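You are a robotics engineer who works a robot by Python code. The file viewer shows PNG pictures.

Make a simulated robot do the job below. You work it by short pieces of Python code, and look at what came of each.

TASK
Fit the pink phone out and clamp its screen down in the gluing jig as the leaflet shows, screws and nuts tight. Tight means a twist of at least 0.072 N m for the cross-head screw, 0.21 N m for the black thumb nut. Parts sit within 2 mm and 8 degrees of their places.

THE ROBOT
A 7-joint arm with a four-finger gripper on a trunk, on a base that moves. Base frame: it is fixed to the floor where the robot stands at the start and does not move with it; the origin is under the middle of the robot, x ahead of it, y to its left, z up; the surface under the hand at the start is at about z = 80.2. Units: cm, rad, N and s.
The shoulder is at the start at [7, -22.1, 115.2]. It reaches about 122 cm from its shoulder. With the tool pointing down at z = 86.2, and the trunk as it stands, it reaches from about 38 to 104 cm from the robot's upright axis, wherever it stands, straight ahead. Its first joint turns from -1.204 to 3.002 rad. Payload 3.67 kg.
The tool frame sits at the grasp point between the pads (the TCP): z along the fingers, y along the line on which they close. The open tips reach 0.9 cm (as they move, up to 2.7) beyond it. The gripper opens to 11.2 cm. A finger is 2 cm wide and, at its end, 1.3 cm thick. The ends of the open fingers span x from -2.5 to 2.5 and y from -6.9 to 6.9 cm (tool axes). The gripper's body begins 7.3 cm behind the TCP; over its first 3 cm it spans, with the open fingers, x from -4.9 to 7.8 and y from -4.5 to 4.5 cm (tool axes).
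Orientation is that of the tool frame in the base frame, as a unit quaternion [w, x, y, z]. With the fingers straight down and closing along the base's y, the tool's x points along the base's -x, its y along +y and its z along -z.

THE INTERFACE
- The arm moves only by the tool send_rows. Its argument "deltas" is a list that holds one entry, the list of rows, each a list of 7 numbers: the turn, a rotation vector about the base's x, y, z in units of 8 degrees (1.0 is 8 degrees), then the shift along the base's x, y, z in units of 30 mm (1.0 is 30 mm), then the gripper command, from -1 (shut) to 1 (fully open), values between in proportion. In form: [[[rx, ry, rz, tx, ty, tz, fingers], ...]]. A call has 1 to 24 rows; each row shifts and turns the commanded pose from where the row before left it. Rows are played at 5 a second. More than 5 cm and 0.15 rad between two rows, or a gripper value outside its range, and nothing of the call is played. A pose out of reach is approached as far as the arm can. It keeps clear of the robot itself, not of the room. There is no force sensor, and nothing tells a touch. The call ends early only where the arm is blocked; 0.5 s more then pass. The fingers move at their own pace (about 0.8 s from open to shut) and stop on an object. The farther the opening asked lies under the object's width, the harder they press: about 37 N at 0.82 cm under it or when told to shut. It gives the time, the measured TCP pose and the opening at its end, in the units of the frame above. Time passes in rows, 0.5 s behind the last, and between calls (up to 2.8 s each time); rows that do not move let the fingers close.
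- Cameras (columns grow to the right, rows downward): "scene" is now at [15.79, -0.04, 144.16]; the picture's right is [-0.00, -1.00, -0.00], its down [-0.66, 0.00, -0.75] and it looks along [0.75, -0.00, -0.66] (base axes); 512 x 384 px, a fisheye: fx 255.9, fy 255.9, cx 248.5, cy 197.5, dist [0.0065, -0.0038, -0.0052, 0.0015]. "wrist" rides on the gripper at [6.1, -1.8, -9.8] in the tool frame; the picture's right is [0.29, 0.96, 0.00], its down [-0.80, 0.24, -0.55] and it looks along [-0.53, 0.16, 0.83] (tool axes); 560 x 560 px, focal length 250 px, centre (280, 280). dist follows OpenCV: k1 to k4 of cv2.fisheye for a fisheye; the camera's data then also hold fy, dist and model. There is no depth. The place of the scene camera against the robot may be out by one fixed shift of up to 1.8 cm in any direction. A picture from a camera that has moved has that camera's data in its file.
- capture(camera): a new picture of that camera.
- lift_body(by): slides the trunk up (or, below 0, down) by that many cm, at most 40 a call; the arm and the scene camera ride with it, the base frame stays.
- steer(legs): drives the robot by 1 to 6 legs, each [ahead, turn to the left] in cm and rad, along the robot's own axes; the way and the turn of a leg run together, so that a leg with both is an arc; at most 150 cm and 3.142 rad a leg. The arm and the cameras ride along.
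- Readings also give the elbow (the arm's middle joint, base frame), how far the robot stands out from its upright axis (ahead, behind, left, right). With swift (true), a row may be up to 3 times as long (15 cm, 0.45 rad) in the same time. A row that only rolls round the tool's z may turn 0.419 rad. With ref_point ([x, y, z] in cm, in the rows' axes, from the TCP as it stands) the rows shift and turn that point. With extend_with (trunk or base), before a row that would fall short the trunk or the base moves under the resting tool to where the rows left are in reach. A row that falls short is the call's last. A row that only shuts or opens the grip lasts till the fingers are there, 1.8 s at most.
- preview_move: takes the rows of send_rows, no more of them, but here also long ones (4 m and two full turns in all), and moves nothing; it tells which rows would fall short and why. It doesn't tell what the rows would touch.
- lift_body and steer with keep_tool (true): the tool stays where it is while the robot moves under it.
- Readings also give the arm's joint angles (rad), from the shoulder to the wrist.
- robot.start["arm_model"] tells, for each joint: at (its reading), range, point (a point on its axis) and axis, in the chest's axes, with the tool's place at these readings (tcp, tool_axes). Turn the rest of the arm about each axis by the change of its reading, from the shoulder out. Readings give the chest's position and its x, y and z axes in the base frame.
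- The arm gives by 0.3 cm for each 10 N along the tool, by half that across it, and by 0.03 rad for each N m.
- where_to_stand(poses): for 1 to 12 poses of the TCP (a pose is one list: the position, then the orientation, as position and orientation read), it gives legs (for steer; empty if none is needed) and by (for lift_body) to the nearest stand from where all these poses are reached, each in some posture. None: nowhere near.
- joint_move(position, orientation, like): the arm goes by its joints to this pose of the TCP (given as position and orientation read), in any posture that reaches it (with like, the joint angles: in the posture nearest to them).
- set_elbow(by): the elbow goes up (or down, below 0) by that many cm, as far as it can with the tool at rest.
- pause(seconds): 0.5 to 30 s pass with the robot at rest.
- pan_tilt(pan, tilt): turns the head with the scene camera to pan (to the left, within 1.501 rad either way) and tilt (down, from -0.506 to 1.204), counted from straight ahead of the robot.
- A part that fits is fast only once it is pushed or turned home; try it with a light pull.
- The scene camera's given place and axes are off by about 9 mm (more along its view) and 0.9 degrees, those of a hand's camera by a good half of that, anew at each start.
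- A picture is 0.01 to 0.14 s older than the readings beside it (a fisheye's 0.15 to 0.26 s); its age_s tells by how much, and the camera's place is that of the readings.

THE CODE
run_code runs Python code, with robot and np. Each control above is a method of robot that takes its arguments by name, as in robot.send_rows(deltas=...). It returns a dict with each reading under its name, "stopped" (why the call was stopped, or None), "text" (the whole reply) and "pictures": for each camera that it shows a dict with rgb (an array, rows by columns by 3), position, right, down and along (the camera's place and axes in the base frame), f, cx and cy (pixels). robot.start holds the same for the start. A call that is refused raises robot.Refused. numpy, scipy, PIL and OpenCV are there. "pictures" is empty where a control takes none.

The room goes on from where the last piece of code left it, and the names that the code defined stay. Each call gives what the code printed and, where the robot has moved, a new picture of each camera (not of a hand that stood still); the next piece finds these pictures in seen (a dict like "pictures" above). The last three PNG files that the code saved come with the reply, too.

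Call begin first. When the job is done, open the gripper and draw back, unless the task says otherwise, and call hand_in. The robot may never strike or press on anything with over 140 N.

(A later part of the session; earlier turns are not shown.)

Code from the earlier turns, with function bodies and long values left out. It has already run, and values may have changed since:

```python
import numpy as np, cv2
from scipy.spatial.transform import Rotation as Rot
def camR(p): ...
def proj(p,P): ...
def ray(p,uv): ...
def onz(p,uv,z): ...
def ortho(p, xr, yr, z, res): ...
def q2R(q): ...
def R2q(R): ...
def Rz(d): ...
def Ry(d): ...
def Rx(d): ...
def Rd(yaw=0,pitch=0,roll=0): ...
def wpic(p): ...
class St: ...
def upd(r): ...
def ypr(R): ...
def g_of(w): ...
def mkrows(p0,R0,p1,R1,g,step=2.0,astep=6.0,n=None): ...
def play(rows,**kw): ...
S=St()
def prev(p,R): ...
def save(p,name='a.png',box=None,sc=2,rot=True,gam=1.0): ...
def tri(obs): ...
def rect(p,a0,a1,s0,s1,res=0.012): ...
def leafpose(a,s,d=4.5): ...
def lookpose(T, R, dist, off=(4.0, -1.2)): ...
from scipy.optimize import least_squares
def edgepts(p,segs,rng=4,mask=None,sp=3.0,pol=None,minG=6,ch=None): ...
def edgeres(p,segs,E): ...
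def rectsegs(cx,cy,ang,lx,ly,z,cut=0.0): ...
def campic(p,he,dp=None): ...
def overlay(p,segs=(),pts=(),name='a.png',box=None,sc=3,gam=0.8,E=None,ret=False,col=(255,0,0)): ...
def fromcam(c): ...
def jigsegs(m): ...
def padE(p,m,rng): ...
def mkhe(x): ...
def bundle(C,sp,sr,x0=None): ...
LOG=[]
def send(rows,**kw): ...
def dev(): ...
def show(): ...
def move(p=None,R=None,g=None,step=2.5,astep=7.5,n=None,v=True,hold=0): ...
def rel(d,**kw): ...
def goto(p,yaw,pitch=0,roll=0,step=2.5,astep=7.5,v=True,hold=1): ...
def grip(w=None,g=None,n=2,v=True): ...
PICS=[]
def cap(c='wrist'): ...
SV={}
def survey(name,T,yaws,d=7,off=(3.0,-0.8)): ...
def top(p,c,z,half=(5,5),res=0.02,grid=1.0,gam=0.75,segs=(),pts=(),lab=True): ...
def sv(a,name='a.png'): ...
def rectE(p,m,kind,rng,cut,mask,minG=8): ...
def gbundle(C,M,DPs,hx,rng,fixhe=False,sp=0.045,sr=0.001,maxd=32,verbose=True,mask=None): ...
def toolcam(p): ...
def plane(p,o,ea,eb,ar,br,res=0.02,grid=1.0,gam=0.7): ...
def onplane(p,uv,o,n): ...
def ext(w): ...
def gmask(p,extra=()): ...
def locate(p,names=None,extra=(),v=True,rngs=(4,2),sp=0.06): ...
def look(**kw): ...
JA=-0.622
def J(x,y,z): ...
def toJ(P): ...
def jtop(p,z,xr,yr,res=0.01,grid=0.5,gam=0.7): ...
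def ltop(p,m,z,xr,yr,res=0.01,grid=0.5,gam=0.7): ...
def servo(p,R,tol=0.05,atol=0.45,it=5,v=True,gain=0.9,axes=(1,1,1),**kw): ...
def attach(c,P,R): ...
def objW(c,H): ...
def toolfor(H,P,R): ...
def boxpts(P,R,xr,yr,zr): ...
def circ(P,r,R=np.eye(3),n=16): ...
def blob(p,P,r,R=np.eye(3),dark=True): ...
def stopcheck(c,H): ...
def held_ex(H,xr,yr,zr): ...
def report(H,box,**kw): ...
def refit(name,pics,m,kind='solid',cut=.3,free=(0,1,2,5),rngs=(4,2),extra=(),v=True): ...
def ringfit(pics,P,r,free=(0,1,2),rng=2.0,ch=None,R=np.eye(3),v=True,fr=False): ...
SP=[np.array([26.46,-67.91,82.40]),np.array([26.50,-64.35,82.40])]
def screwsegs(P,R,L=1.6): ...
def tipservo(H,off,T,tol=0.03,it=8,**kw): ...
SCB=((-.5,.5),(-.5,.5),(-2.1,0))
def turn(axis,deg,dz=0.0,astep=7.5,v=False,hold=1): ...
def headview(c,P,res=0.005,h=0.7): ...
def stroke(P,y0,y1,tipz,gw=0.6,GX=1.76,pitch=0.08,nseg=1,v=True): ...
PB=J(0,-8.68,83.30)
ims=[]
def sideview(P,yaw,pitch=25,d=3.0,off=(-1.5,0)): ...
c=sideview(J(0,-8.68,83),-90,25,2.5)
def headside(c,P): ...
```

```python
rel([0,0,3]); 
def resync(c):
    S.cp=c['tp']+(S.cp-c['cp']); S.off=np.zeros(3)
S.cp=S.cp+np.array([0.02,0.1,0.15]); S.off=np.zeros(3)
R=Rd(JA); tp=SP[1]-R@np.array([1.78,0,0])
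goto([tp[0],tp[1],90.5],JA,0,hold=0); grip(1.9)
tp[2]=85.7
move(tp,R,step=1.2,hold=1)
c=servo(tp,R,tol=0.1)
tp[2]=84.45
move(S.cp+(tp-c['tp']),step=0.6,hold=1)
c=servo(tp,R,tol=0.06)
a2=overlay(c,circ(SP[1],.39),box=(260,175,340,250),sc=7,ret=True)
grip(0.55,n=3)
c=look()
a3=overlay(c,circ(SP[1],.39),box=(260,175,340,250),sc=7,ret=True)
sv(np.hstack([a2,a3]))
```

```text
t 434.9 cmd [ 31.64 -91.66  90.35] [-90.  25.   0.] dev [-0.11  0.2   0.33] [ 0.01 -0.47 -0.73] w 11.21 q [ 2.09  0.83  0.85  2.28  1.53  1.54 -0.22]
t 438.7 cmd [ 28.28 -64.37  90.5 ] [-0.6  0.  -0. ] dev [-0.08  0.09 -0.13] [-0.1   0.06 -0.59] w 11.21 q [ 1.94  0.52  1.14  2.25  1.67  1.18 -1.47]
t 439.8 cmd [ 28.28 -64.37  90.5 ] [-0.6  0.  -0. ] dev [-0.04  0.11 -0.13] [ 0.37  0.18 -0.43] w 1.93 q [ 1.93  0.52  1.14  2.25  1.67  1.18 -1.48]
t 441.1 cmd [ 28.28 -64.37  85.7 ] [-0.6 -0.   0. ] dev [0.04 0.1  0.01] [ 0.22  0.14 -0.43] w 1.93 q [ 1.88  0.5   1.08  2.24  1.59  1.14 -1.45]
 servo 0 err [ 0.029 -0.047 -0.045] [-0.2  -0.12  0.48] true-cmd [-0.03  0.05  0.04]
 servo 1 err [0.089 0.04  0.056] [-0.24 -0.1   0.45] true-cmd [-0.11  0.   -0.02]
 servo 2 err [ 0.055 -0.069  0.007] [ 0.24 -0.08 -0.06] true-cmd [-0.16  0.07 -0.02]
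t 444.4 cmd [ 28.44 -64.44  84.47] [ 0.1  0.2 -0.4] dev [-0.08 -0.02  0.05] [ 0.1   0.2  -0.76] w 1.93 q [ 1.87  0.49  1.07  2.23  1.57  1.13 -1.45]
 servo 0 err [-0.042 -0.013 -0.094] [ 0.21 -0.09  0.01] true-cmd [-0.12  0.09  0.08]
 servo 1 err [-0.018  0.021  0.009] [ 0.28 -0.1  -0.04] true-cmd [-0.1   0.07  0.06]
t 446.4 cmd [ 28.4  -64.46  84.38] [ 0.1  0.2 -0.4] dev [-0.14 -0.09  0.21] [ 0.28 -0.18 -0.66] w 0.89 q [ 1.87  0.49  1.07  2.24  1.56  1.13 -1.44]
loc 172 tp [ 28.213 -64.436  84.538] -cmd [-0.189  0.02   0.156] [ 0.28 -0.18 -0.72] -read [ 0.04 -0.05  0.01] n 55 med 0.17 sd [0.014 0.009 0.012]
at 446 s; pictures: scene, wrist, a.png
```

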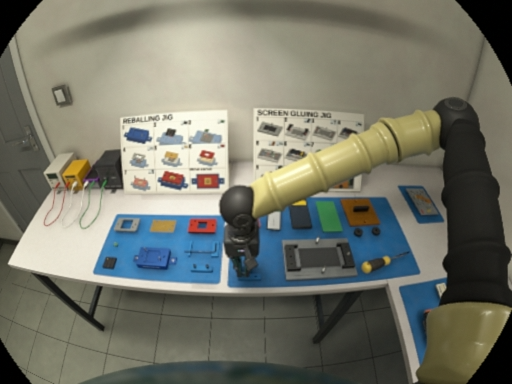

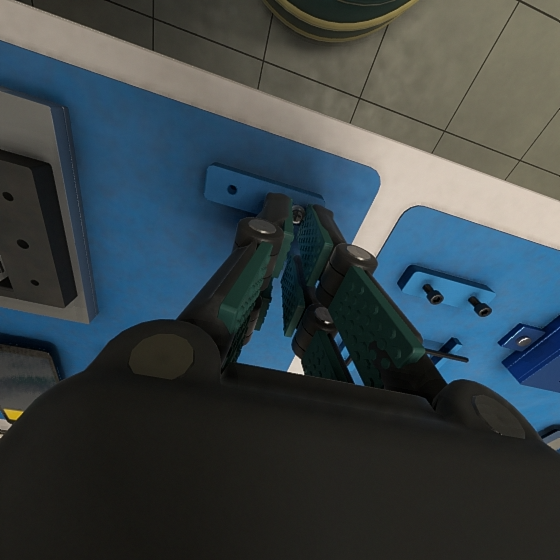

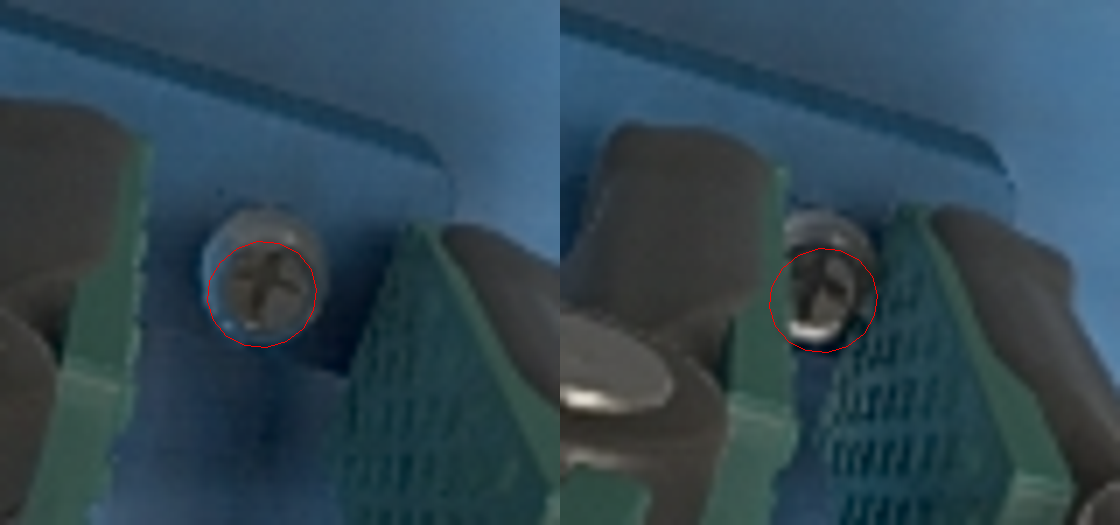

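```python
grip(1.6,n=2,v=False); rel([0.05,0.04,-0.2],n=1,hold=1,v=False); c=look()
grip(0.55,n=3); c=look()
H=attach(c,SP[1]+[-0.05,0,0],np.eye(3)); H=(np.array([H[0][0],0,H[0][2]]),H[1]); print(H[0])
rel([0,0,1.6],step=0.4,hold=0,v=False); rel([0,0,3.5],step=1.5,hold=0,v=False)
goto([30,-77,90],JA+.6,hold=0,v=False); goto([*J(-3.2,3,0)[:2],89.5],JA+.6,hold=2); c2=look()
sv(np.hstack([overlay(k,screwsegs(*objW(k,H)),box=(265,175,335,245),sc=10,ret=True,gam=.6) for k in (c,c2)]))
```

```text
loc 173 tp [ 28.261 -64.38   84.27 ] -cmd [-0.192  0.036  0.088] [ 0.21 -0.17 -0.69] -read [ 0.01 -0.03  0.04] n 49 med 0.1 sd [0.019 0.008 0.013]
t 449.0 cmd [ 28.45 -64.42  84.18] [ 0.1  0.2 -0.4] dev [-0.09 -0.08  0.02] [ 0.18 -0.12 -0.76] w 0.93 q [ 1.87  0.49  1.06  2.24  1.55  1.13 -1.44]
loc 174 tp [ 28.317 -64.335  84.231] -cmd [-0.136  0.081  0.049] [ 0.23 -0.15 -0.78] -read [0.02 0.05 0.02] n 53 med 0.1 sd [0.013 0.008 0.012]
[1.87732253 0.         1.82017716]
t 454.2 cmd [ 28.57 -83.63  89.5 ] [-0. -0.  0.] dev [-0.14  0.11 -0.04] [ 0.12  0.2  -0.62] w 0.93 q [ 2.01  0.95  0.98  2.36  1.6   1.23 -1.8 ]
loc 175 tp [ 28.402 -83.589  89.388] -cmd [-0.167  0.041 -0.112] [ 0.12  0.2  -0.66] -read [ 0.01 -0.08  0.05] n 137 med 0.11 sd [0.012 0.008 0.006]
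at 454 s; pictures: scene, wrist, a.png
```

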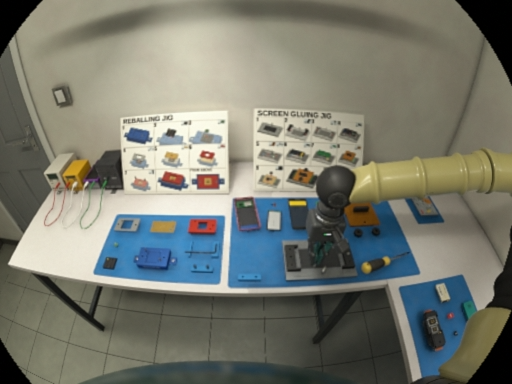

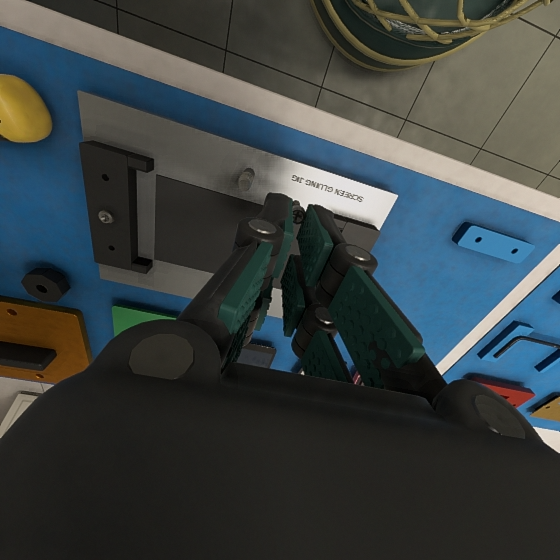

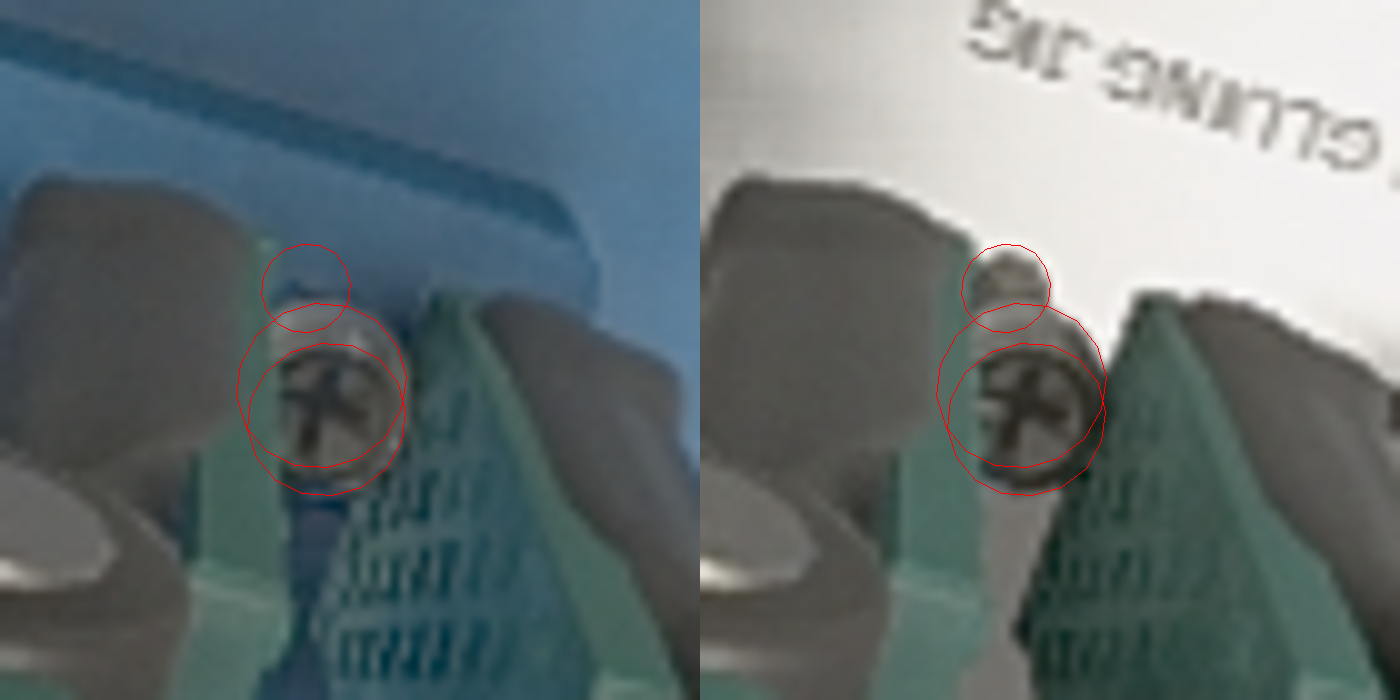

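```python
H=(H[0]+[-0.03,0,0],H[1])
HA=J(-0.005,8.71,82.60)
tp=HA+[0,0,2.33]-Rd(JA)@H[0]
goto([tp[0],tp[1],89.5],JA+.6,hold=0,v=False)
move(tp+[0.15,-0.05,0.3],step=1,hold=1)
c=tipservo(H,[0,0,-2.08],HA+[0,0,.2],tol=0.035)
ims=[overlay(c,np.concatenate([screwsegs(*objW(c,H)),circ(HA,.27)]),box=(270,175,325,240),sc=9,gam=.55,ret=True)]
sv(np.hstack(ims))
```

```text
t 456.5 cmd [ 33.82 -78.03  87.05] [-0. -0.  0.] dev [-0.22 -0.08 -0.04] [ 0.06  0.1  -0.52] w 0.93 q [ 1.94  0.78  1.    2.22  1.61  1.18 -1.77]
 tip err [ 0.107  0.004 -0.369] true-cmd [-0.24  0.04  0.01]
 tip err [-0.048 -0.018 -0.012] true-cmd [-0.16  0.05 -0.05]
 tip err [ 0.051 -0.046 -0.071] true-cmd [-0.23  0.1   0.02]
 tip err [-0.074  0.02  -0.014] true-cmd [-0.15  0.07  0.02]
 tip err [-0.025  0.039 -0.032] true-cmd [-0.14  0.03  0.05]
 tip err [-0.016  0.033  0.001] true-cmd [-0.12  0.01  0.04]
at 462 s; pictures: scene, wrist, a.png
```

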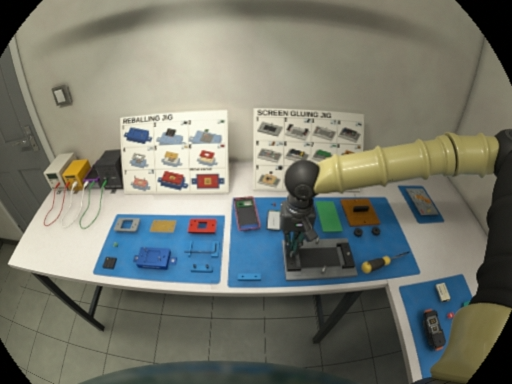

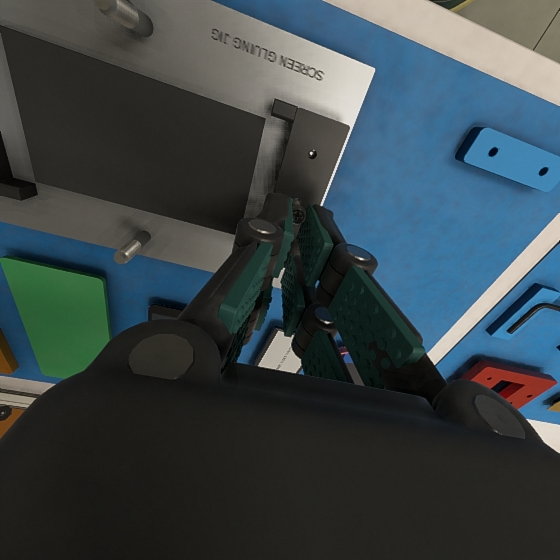

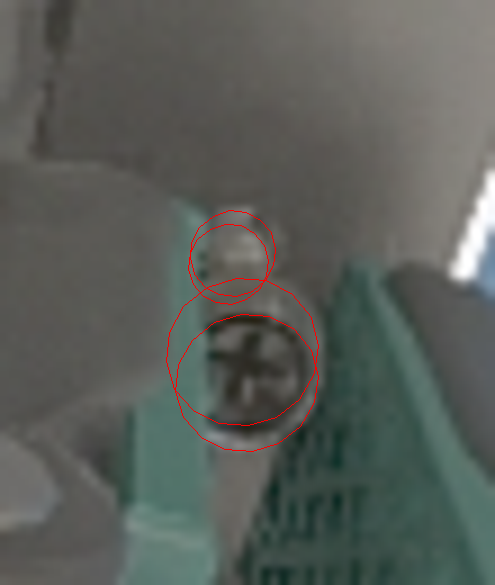

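```python
ims=[]
for d in [(0,0.01,-0.2),(0,0,-0.2),(0,0,-0.25),(0,0,-0.3),(0,0,-0.3),(0,0,-0.15)]:
    rel(d,v=False,n=3,hold=1); c=report(H,SCB)
    ims.append(overlay(c,np.concatenate([screwsegs(*objW(c,H))]),box=(280,180,320,235),sc=7,gam=.55,ret=True))
    if (c['tp']-S.cp)[2]>0.17: break
sv(np.hstack(ims))
```

```text
obj [7.6000e-02 8.7640e+00 8.4644e+01] ang [0.66 0.46 0.19] true-cmd [-0.07  0.09  0.01] w 0.93
obj [5.1000e-02 8.7240e+00 8.4466e+01] ang [0.66 0.44 0.21] true-cmd [-0.1   0.05  0.03] w 0.93
obj [1.600e-02 8.652e+00 8.417e+01] ang [0.66 0.48 0.2 ] true-cmd [-0.13 -0.02 -0.02] w 0.93
obj [4.2000e-02 8.6930e+00 8.3907e+01] ang [0.66 0.42 0.17] true-cmd [-0.11  0.02  0.02] w 0.93
obj [5.7000e-02 8.7460e+00 8.3561e+01] ang [0.66 0.5  0.15] true-cmd [-0.09  0.07 -0.03] w 0.93
obj [7.600e-02 8.732e+00 8.341e+01] ang [0.66 0.43 0.1 ] true-cmd [-0.08  0.06 -0.02] w 0.93
at 468 s; pictures: scene, wrist, a.png
```

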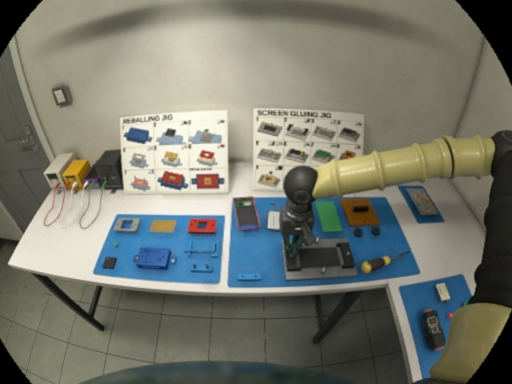

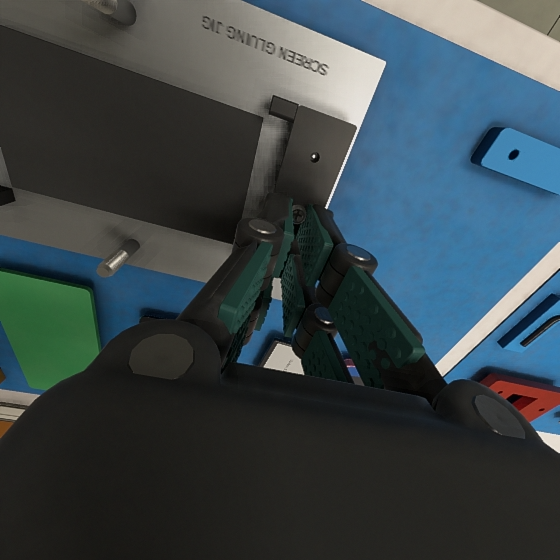

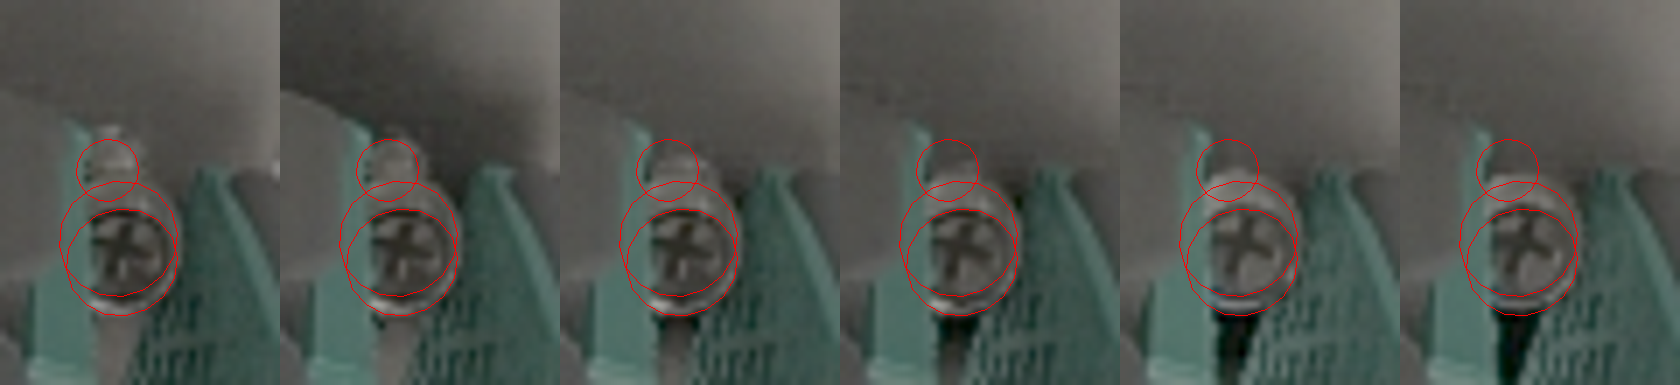

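```python
grip(1.7,n=2,v=False); rel([0,0,0.25],n=1,v=False); c=look(); S.off=c['tp']-S.cp
def stroke(P,y0,y1,tz,gw=0.62,GX=1.76,pitch=0.08,push=0.0):
    tp=np.array(P)-Rd(y0)@[GX,0,0]; tp[2]=tz
    ax=S.cp+S.cR@[GX,0,0]
    turn(ax,y0-S.yaw,tp[2]-S.off[2]-S.cp[2]+0.1,astep=8,hold=0)
    move(tp-S.off,n=1,hold=1,v=False)
    c=servo(tp,Rd(y0),tol=0.07,atol=0.9,v=False); S.off=c['tp']-S.cp
    out=[c]; grip(gw,n=2,v=False); c=look(v=False); out.append(c); w0=S.w; z0=c['tp'][2]
    if push: rel([0,0,-push],n=1,v=False)
    d=y1-y0; turn(S.cp+S.cR@[GX,0,0],d,pitch*d/360); c=look(v=False); out.append(c)
    print('  w',w0,S.w,'z',round(z0,3),round(c['tp'][2],3),'axis',toJ(c['tp']+c['tR']@[GX,0,0])[:2].round(2),'yaw lag',Rot.from_matrix(c['tR']@c['cR'].T).as_rotvec(degrees=True)[2].round(2),'q7',S.q[6])
    grip(1.7,n=2,v=False); out.append(look(v=False))
    return out
PA=J(0,8.69,83.41); ims=[]
for k in range(3):
    o=stroke(PA,45,-255,PA[2]+2.03,push=0.13 if k==0 else 0); ims.append(headview(o[0],PA)); PA[2]-=0.08*300/360; ims.append(headview(o[-1],PA))
sv(np.hstack(ims)); show()
```

```text
loc 188 tp [ 33.775 -78.027  85.507] -cmd [-0.058 -0.011  0.005] [ 0.02  0.11 -0.56] -read [-0.1  -0.01  0.05] n 335 med 0.17 sd [0.003 0.005 0.004]
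  w 0.93 0.88 z 85.404 85.241 axis [0.   8.66] yaw lag -0.56 q7 2.763
  w 0.93 0.93 z 85.417 85.352 axis [-0.   8.7] yaw lag -0.53 q7 2.756
  w 0.9 0.91 z 85.31 85.297 axis [0.01 8.69] yaw lag -0.84 q7 2.766
t 523.8 cmd [ 31.55 -76.3   85.05] [105.   0.   0.] dev [-0.16 -0.08  0.25] [-0.34  0.23 -0.73] w 1.73 q [1.89 0.76 1.03 2.26 1.56 1.19 2.77]
at 524 s; pictures: scene, wrist, a.png
```

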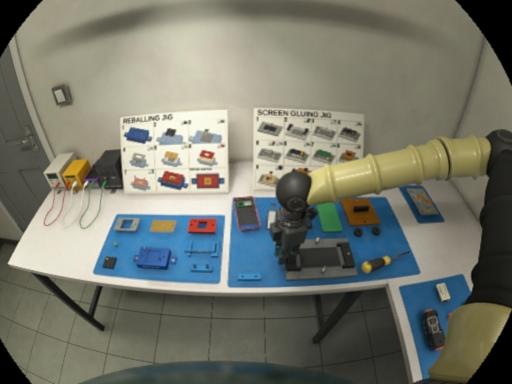

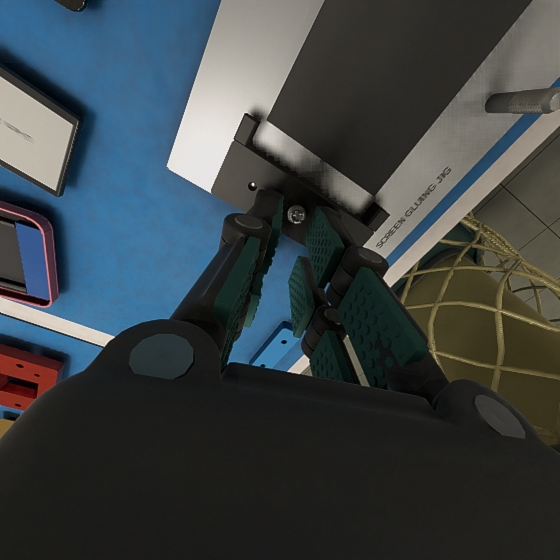

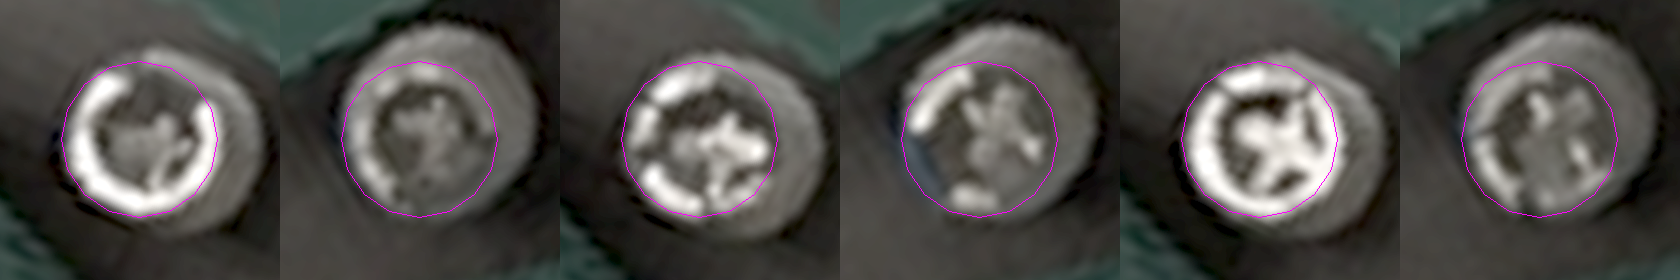

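```python
o=stroke(PA,45,-255,85.29,gw=0.68,pitch=0.0)
rel([0,0,5],step=1.5,v=False); grip(11.2,v=False)
c=sideview(J(0,8.69,83),-270+20,25,2.5) if False else None
c=sideview(J(0,8.69,83),-90,25,2.5)
sv(headside(c,J(0,8.69,83)))
```

```text
w 0.87 0.87 z 85.259 85.269 axis [-0.01  8.71] yaw lag -1.15 q7 2.756
loc 209 tp [ 31.543 -74.271  87.447] -cmd [-0.287  0.02   0.096] [ 0.06 -0.64 -0.8 ] -read [0.05 0.01 0.01] n 290 med 0.17 sd [0.005 0.005 0.006]
at 553 s; pictures: scene, wrist, a.png
```

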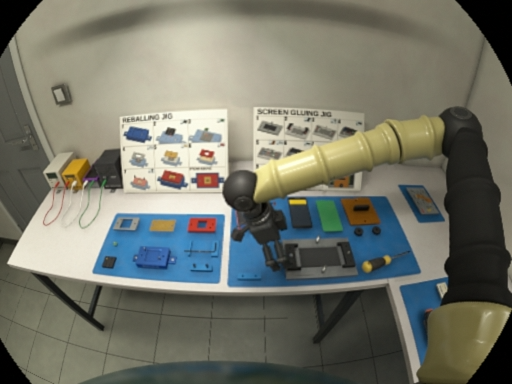

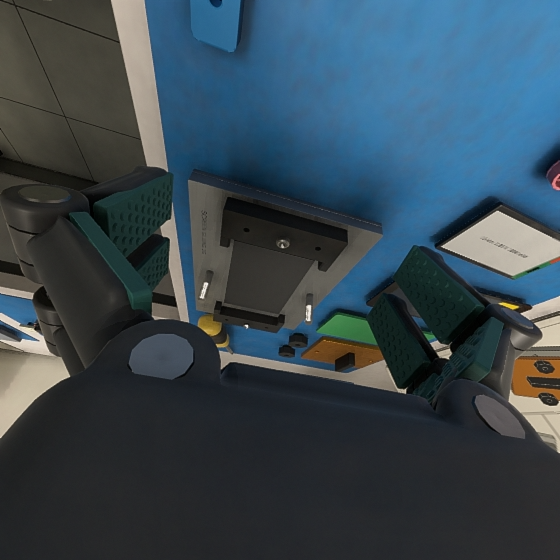

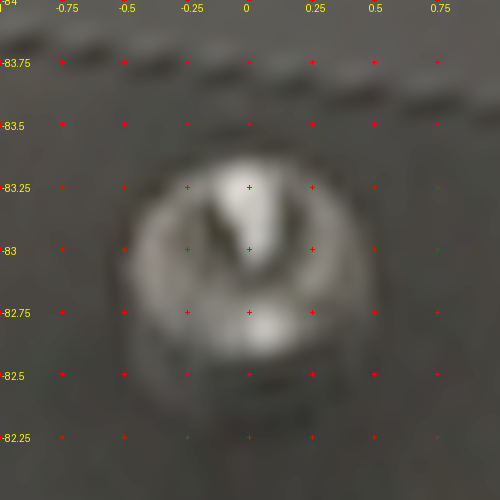

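```python
rel([0,0,3],v=False)
DV=[]
for T,yaw,d in [((26.3,-104,82),-16,6.5),((29.5,-113,81.5),-16,4.5),((28.5,-110,82),-106,6),((29.5,-113,81.5),-196,4.5),((26.3,-104,82),-196,6.5)]:
    pp=lookpose(T,Rd(yaw),d,(2.0,-.8)); goto([pp[0],pp[1],max(pp[2],89.5)],yaw,hold=0,v=False); goto(pp,yaw,hold=2,v=False); DV.append(look())
sv(np.vstack([top(c,(27.5,-108),81.8,(5,11),0.0135,1) for c in (SV['driver'][0],SV['driver'][2])]))
save(np.hstack([c['rgb'][:330,80:480] for c in DV[:4]]),'b.png',sc=1.1,rot=False,gam=.7)
```

```text
loc 210 tp [  28.229 -103.829   88.55 ] -cmd [-0.214 -0.046  0.05 ] [ 0.12  0.03 -1.13] -read [-0.04  0.04 -0.01] n 18 med 0.3 sd [0.022 0.018 0.024]
loc 211 tp [  31.441 -112.773   86.057] -cmd [-0.203  0.01   0.057] [ 0.14 -0.09 -1.09] -read [ 0.04  0.05 -0.01] n 164 med 0.15 sd [0.005 0.011 0.015]
loc 212 tp [  28.404 -112.184   88.069] -cmd [-0.314 -0.041  0.069] [ 0.21 -0.14 -0.7 ] -read [-0.    0.02  0.01] n 59 med 0.2 sd [0.03  0.016 0.021]
loc 213 tp [  27.158 -113.096   86.067] -cmd [-0.199  0.122  0.067] [-0.22 -0.14 -0.77] -read [ 0.05 -0.   -0.03] n 50 med 0.13 sd [0.017 0.03  0.025]
loc 214 tp [  23.936 -104.086   88.554] -cmd [-0.221  0.132  0.054] [-0.2  -0.13 -0.78] -read [ 0.07  0.03 -0.03] n 178 med 0.12 sd [0.008 0.015 0.02 ]
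at 570 s; pictures: scene, wrist, a.png, b.png
```

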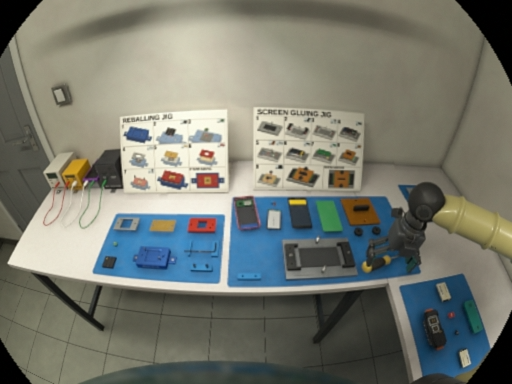

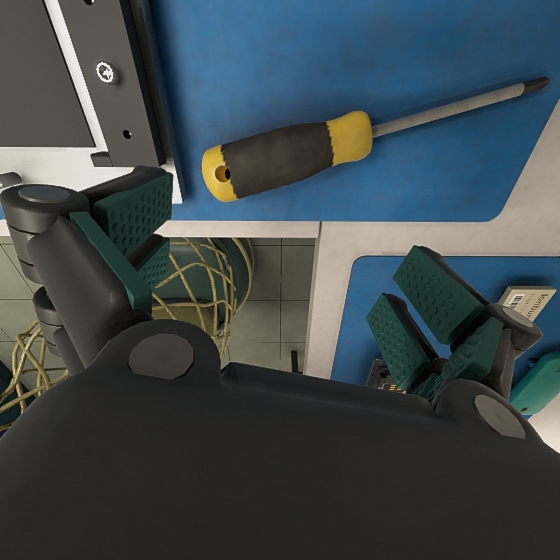

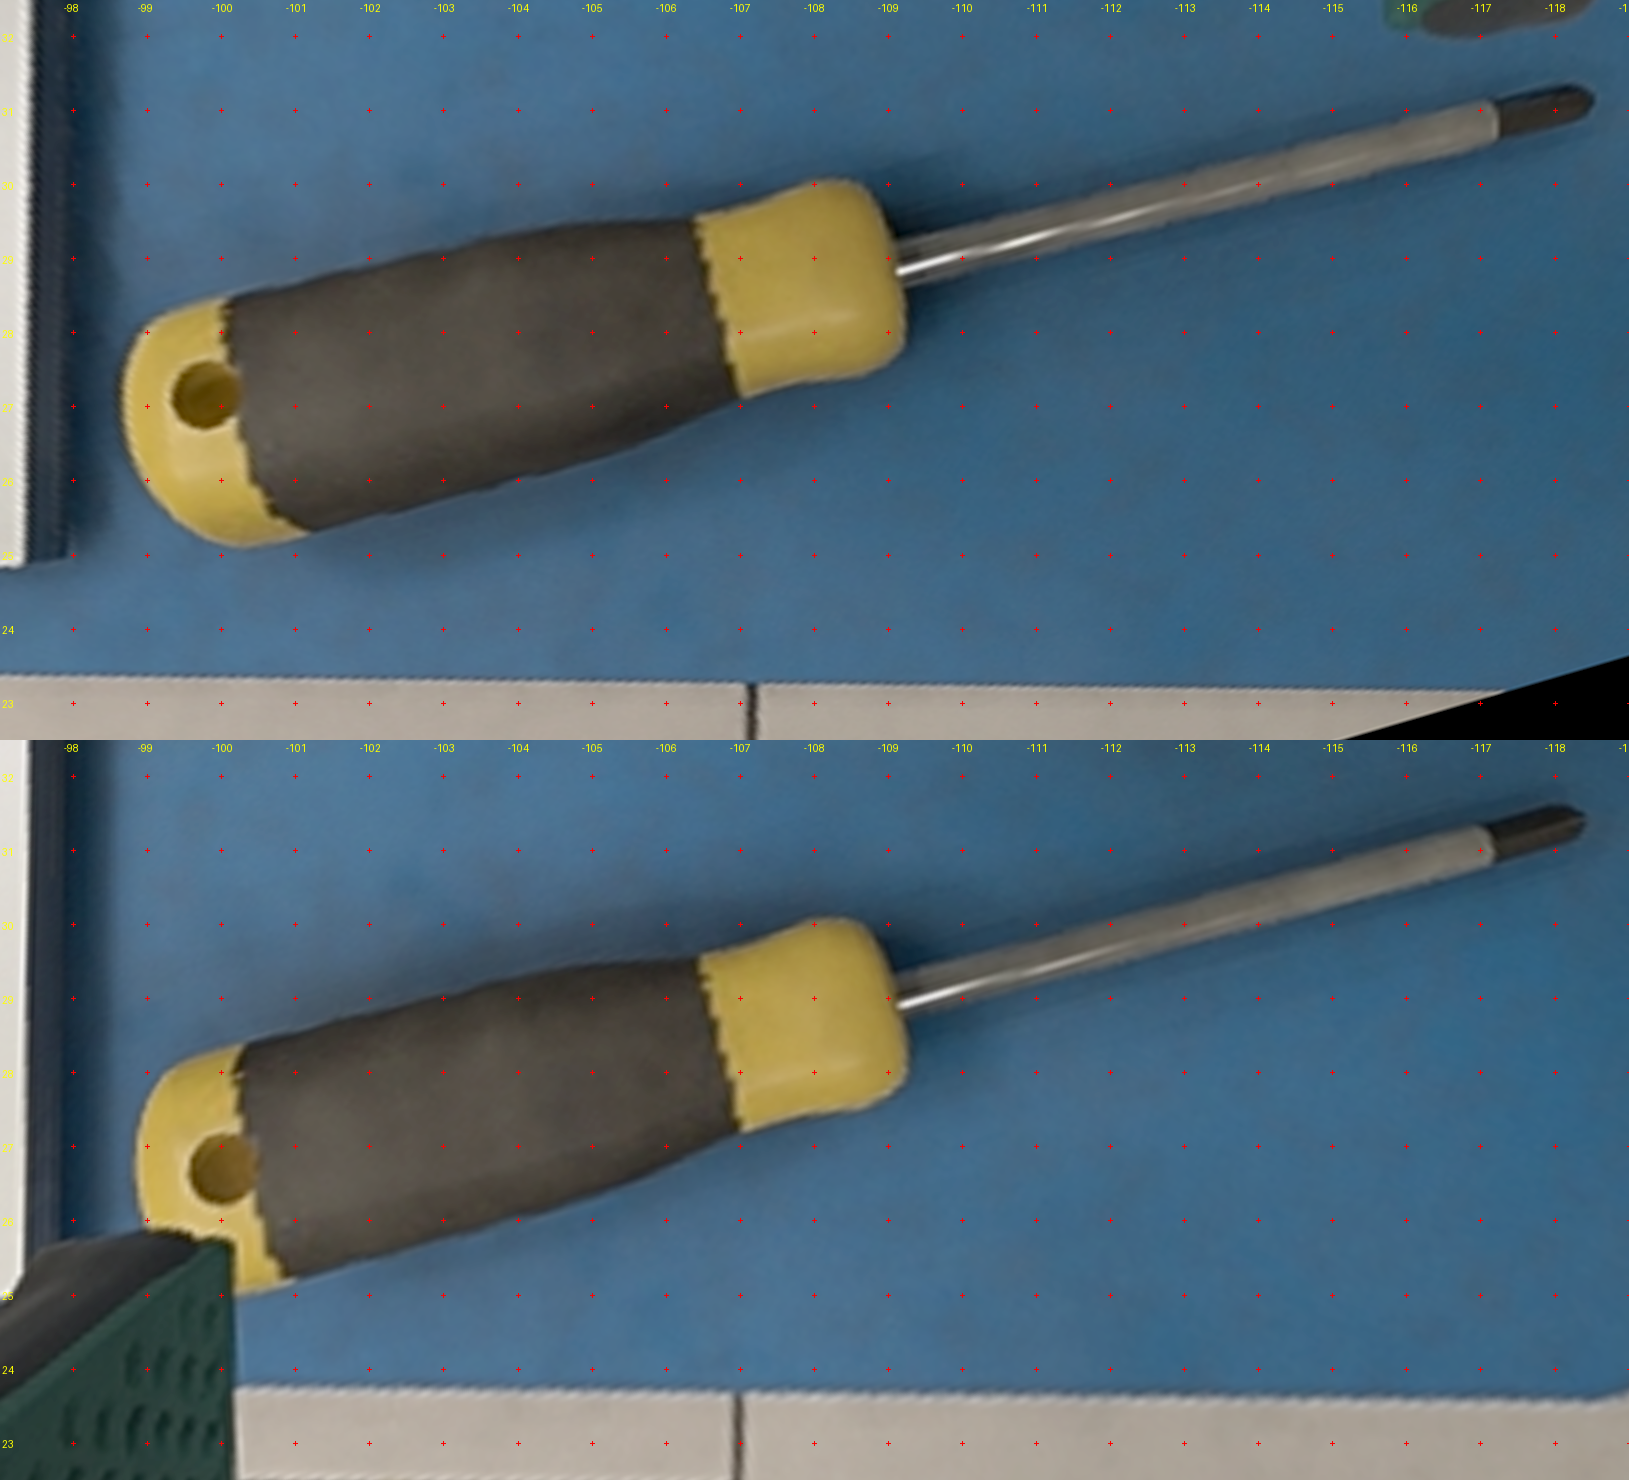

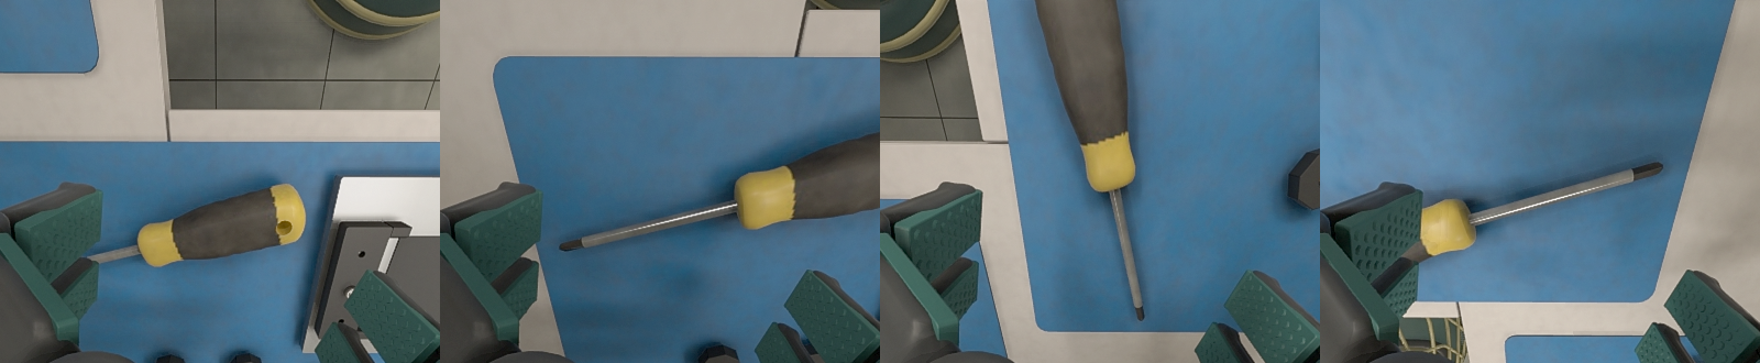

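```python
dp=[SV['driver'][0],SV['driver'][1],SV['driver'][2]]+DV[1:5]
def cylsegs(p,A,B,r):
    d=(B-A)/np.linalg.norm(B-A); n=np.cross(d,A-p['position']); n/=np.linalg.norm(n)
    return np.array([[A+r*n,B+r*n],[A-r*n,B-r*n]])
def shaftfit(pics,A,B,r=0.3,rngs=(5,3,2),prior=1.0):
    A=np.array(A,float);B=np.array(B,float); d=(B-A)/np.linalg.norm(B-A); e1=np.cross(d,[0.3,0.2,1]); e1/=np.linalg.norm(e1); e2=np.cross(d,e1)
    x=np.r_[0,0,0,0,r]
    AB=lambda x:(A+x[0]*e1+x[1]*e2,B+x[2]*e1+x[3]*e2)
    for k in rngs:
        obs=[(c,edgepts(c,cylsegs(c,*AB(x),x[4]),k,None,ch=None)) for c in pics]
        def f(x):
            e=np.concatenate([edgeres(c,cylsegs(c,*AB(x),x[4]),E) for c,E in obs])/0.5
            return np.r_[e/(1+e**2)**.5,x[:4]/prior,(x[4]-r)/0.03]
        o=least_squares(f,x,x_scale=0.05); x=o.x
    print('shaft',[a.round(3) for a in AB(x)],x[4].round(3),len(o.fun),np.median(np.abs(o.fun)).round(2))
    return AB(x)
DA,DB=shaftfit(dp,[29.0,-109.5,81.5],[30.9,-116.9,81.3])
dd=(DB-DA)/np.linalg.norm(DB-DA); print(dd,np.degrees(np.arctan2(dd[1],dd[0])),np.degrees(np.arcsin(dd[2])))
def along(c,A,d,ar,h=0.8,res=0.006,grid=0.5,gam=0.55):
    n=np.cross(d,A-c['position']); n/=np.linalg.norm(n)
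    return plane(c,A,d,n,ar,(-h,h),res,grid,gam)
sv(np.vstack([np.hstack([along(c,DB,dd,(-.5,2.5)) for c in cs]) for cs in (dp[:3],dp[3:6])]))
sv(np.vstack([along(c,DB,dd,(-19.5,-7),2.2,0.01,1) for c in (DV[0],DV[4])]),'b.png')
```

```text
shaft [array([  29.048, -109.484,   81.367]), array([  30.901, -116.889,   80.913])] 0.298 426 0.24
[ 0.24225454 -0.9683926  -0.0594013 ] -75.95504820962799 -3.405448477430108
at 570 s; pictures: a.png, b.png
```

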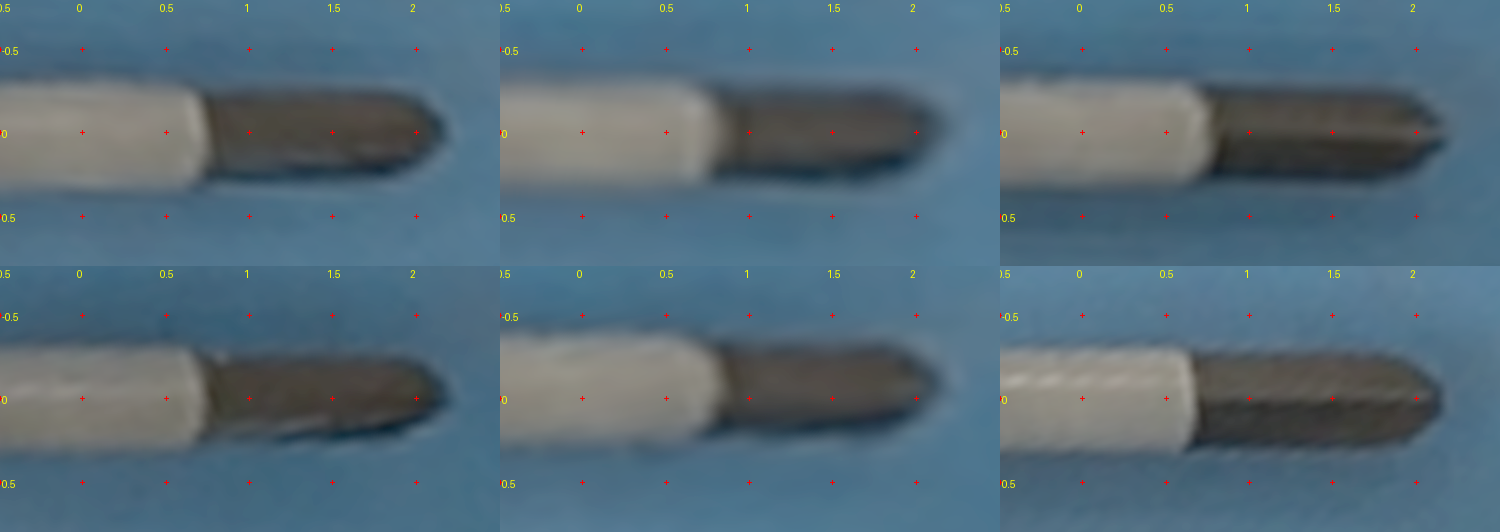

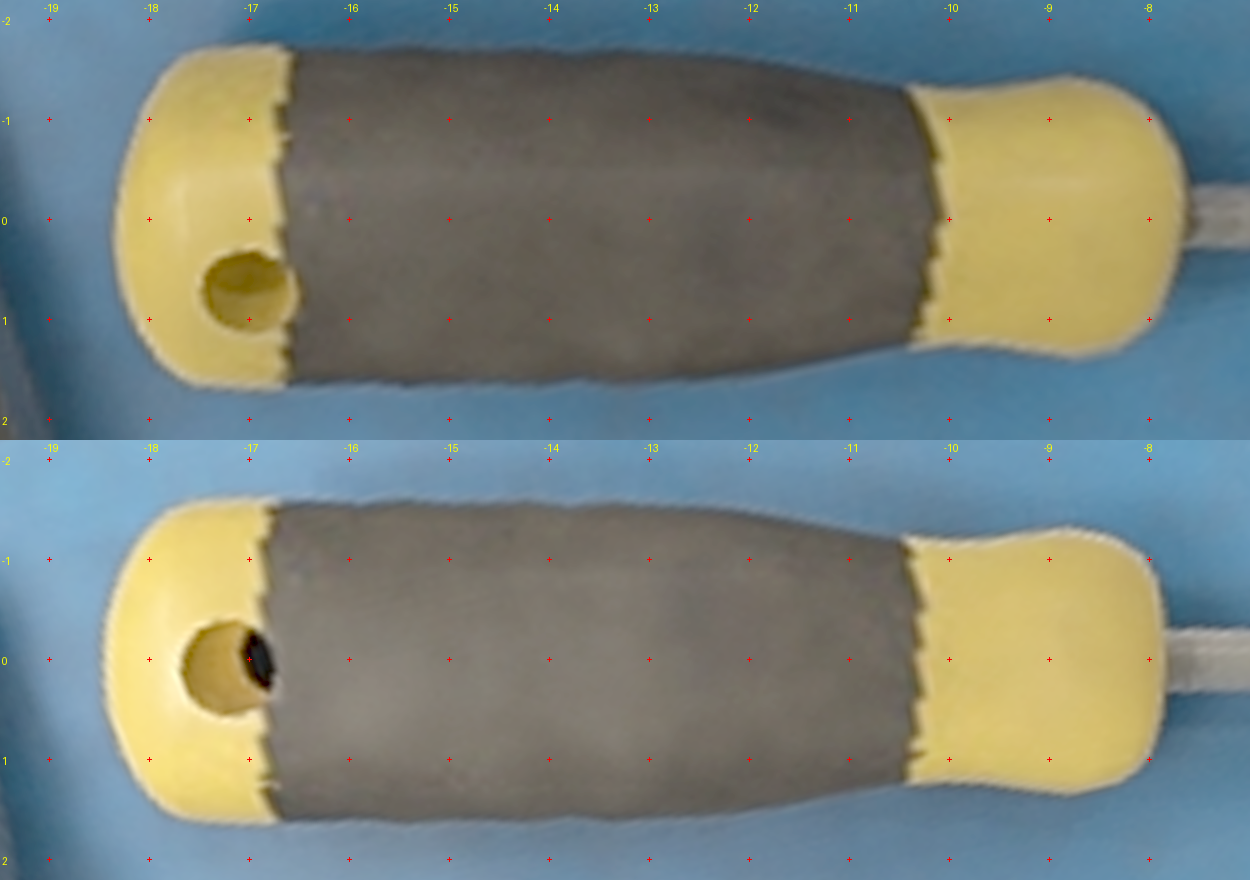

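```python
DT=DB+2.17*dd; print('tip',DT)
Gc=DB-15.0*dd
Rp=Rd(-256,-55); Tp=np.array([Gc[0],Gc[1],83.99]); print(Tp)
Htip=Rp.T@(DT-Tp); Hd=Rp.T@dd; print(Htip,Hd)
def pathrows(poses,n=6):
    rows=[]; pp,RR=S.cp,S.cR
    for p_,R_ in poses:
        rows+=mkrows(pp,RR,p_,R_,S.g,n=1); pp,RR=np.asarray(p_,float),R_
    return rows
def pv(poses): print(robot.preview_move(deltas=[pathrows(poses)])['text'])
a=np.degrees(np.arctan2(Hd[0],Hd[2])); print(a)
def drivepose(T,yaw):
    R=Rd(yaw,a); return np.asarray(T)-R@Htip,R
pv([(Tp+[0,0,9],Rd(-256,0)),(Tp+[0,0,7],Rp),(Tp,Rp)])
for T in (J(0,-8.68,82.8),J(0,8.69,82.8)):
    print('--'); pv([(Tp+[0,0,19],Rd(-256,0))]+[drivepose(T,y) for y in range(-256,30,30)])
```

```text
tip [  31.42654626 -118.99073261   80.78407606]
[  27.26703582 -102.3634317    83.99      ]
[ 7.20477494e+00 -1.34470509e-02  1.58788428e+01] [ 5.23904733e-01 -7.83171283e-04  8.51776506e-01]
31.59455047695959
every row is in reach
--
would fall short: row 10, 11 (row 10: joint 4 at its end (1 is at the shoulder); short by 1.1 cm and 0.454 rad; the last pose is in reach with the trunk moved by -10.0 cm; with extend_with the robot looks for a place from which the rows are in reach)
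--
would fall short: row 10, 11 (row 10: joint 4 at its end (1 is at the shoulder); short by 0.3 cm and 0.122 rad; the last pose is in reach with the trunk moved by -15.0 cm; with extend_with the robot looks for a place from which the rows are in reach)
at 570 s; pictures: scene, wrist
```

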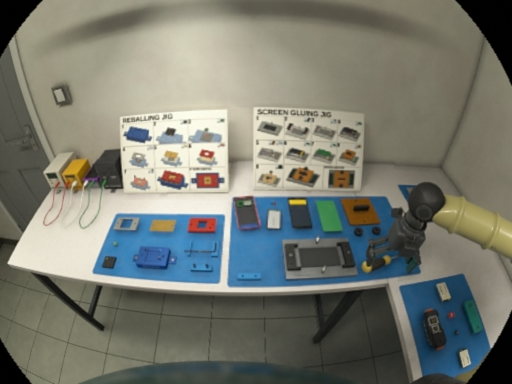

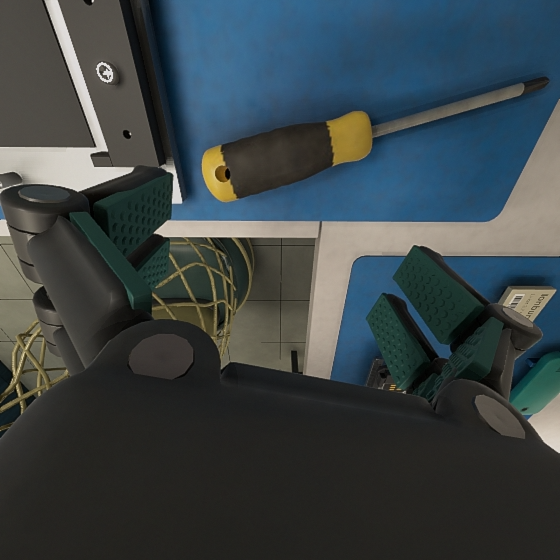

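```python
goto(Tp+[0,0,11],-256+.8,0,hold=0); grip(5.2,v=False)
goto(Tp+[0.2,0,7],-256+.8,-55,astep=6,hold=1)
goto(Tp+[0.2,0,3.5],-256+.8,-55,step=1.2,hold=2)
c=look()
def drvsegs(c,T,d,r=.3): return np.concatenate([cylsegs(c,T-d*9.8,T-d*1.45,r),cylsegs(c,T-d*19,T-d*14.5,1.65)])
overlay(c,drvsegs(c,DT,dd),[DT],sc=2)
s=cap('scene'); save(s,'b.png',box=(250,130,430,300),sc=5,rot=False)
```

```text
t 572.1 cmd [  27.27 -102.36   94.99] [104.8  -0.    0. ] dev [-0.33 -0.11  0.13] [ 0.06  0.15 -1.11] w 11.22 q [2.2  1.42 0.96 2.33 1.65 1.52 2.21]
t 575.8 cmd [  27.47 -102.36   90.99] [104.8 -55.   -0. ] dev [-0.2   0.01  0.06] [ 0.19 -0.57 -0.45] w 5.21 q [2.12 0.85 0.63 2.46 1.12 1.9  2.86]
t 577.0 cmd [  27.47 -102.36   87.49] [104.8 -55.   -0. ] dev [-0.32  0.09  0.15] [ 0.19 -0.57 -0.45] w 5.21 q [2.07 0.79 0.56 2.43 1.08 1.84 2.94]
loc 215 tp [  27.23  -102.291   87.598] -cmd [-0.237  0.072  0.108] [ 0.24 -0.6  -0.51] -read [ 0.06  0.02 -0.03] n 189 med 0.08 sd [0.012 0.019 0.017]
at 577 s; pictures: scene, wrist, a.png, b.png
```

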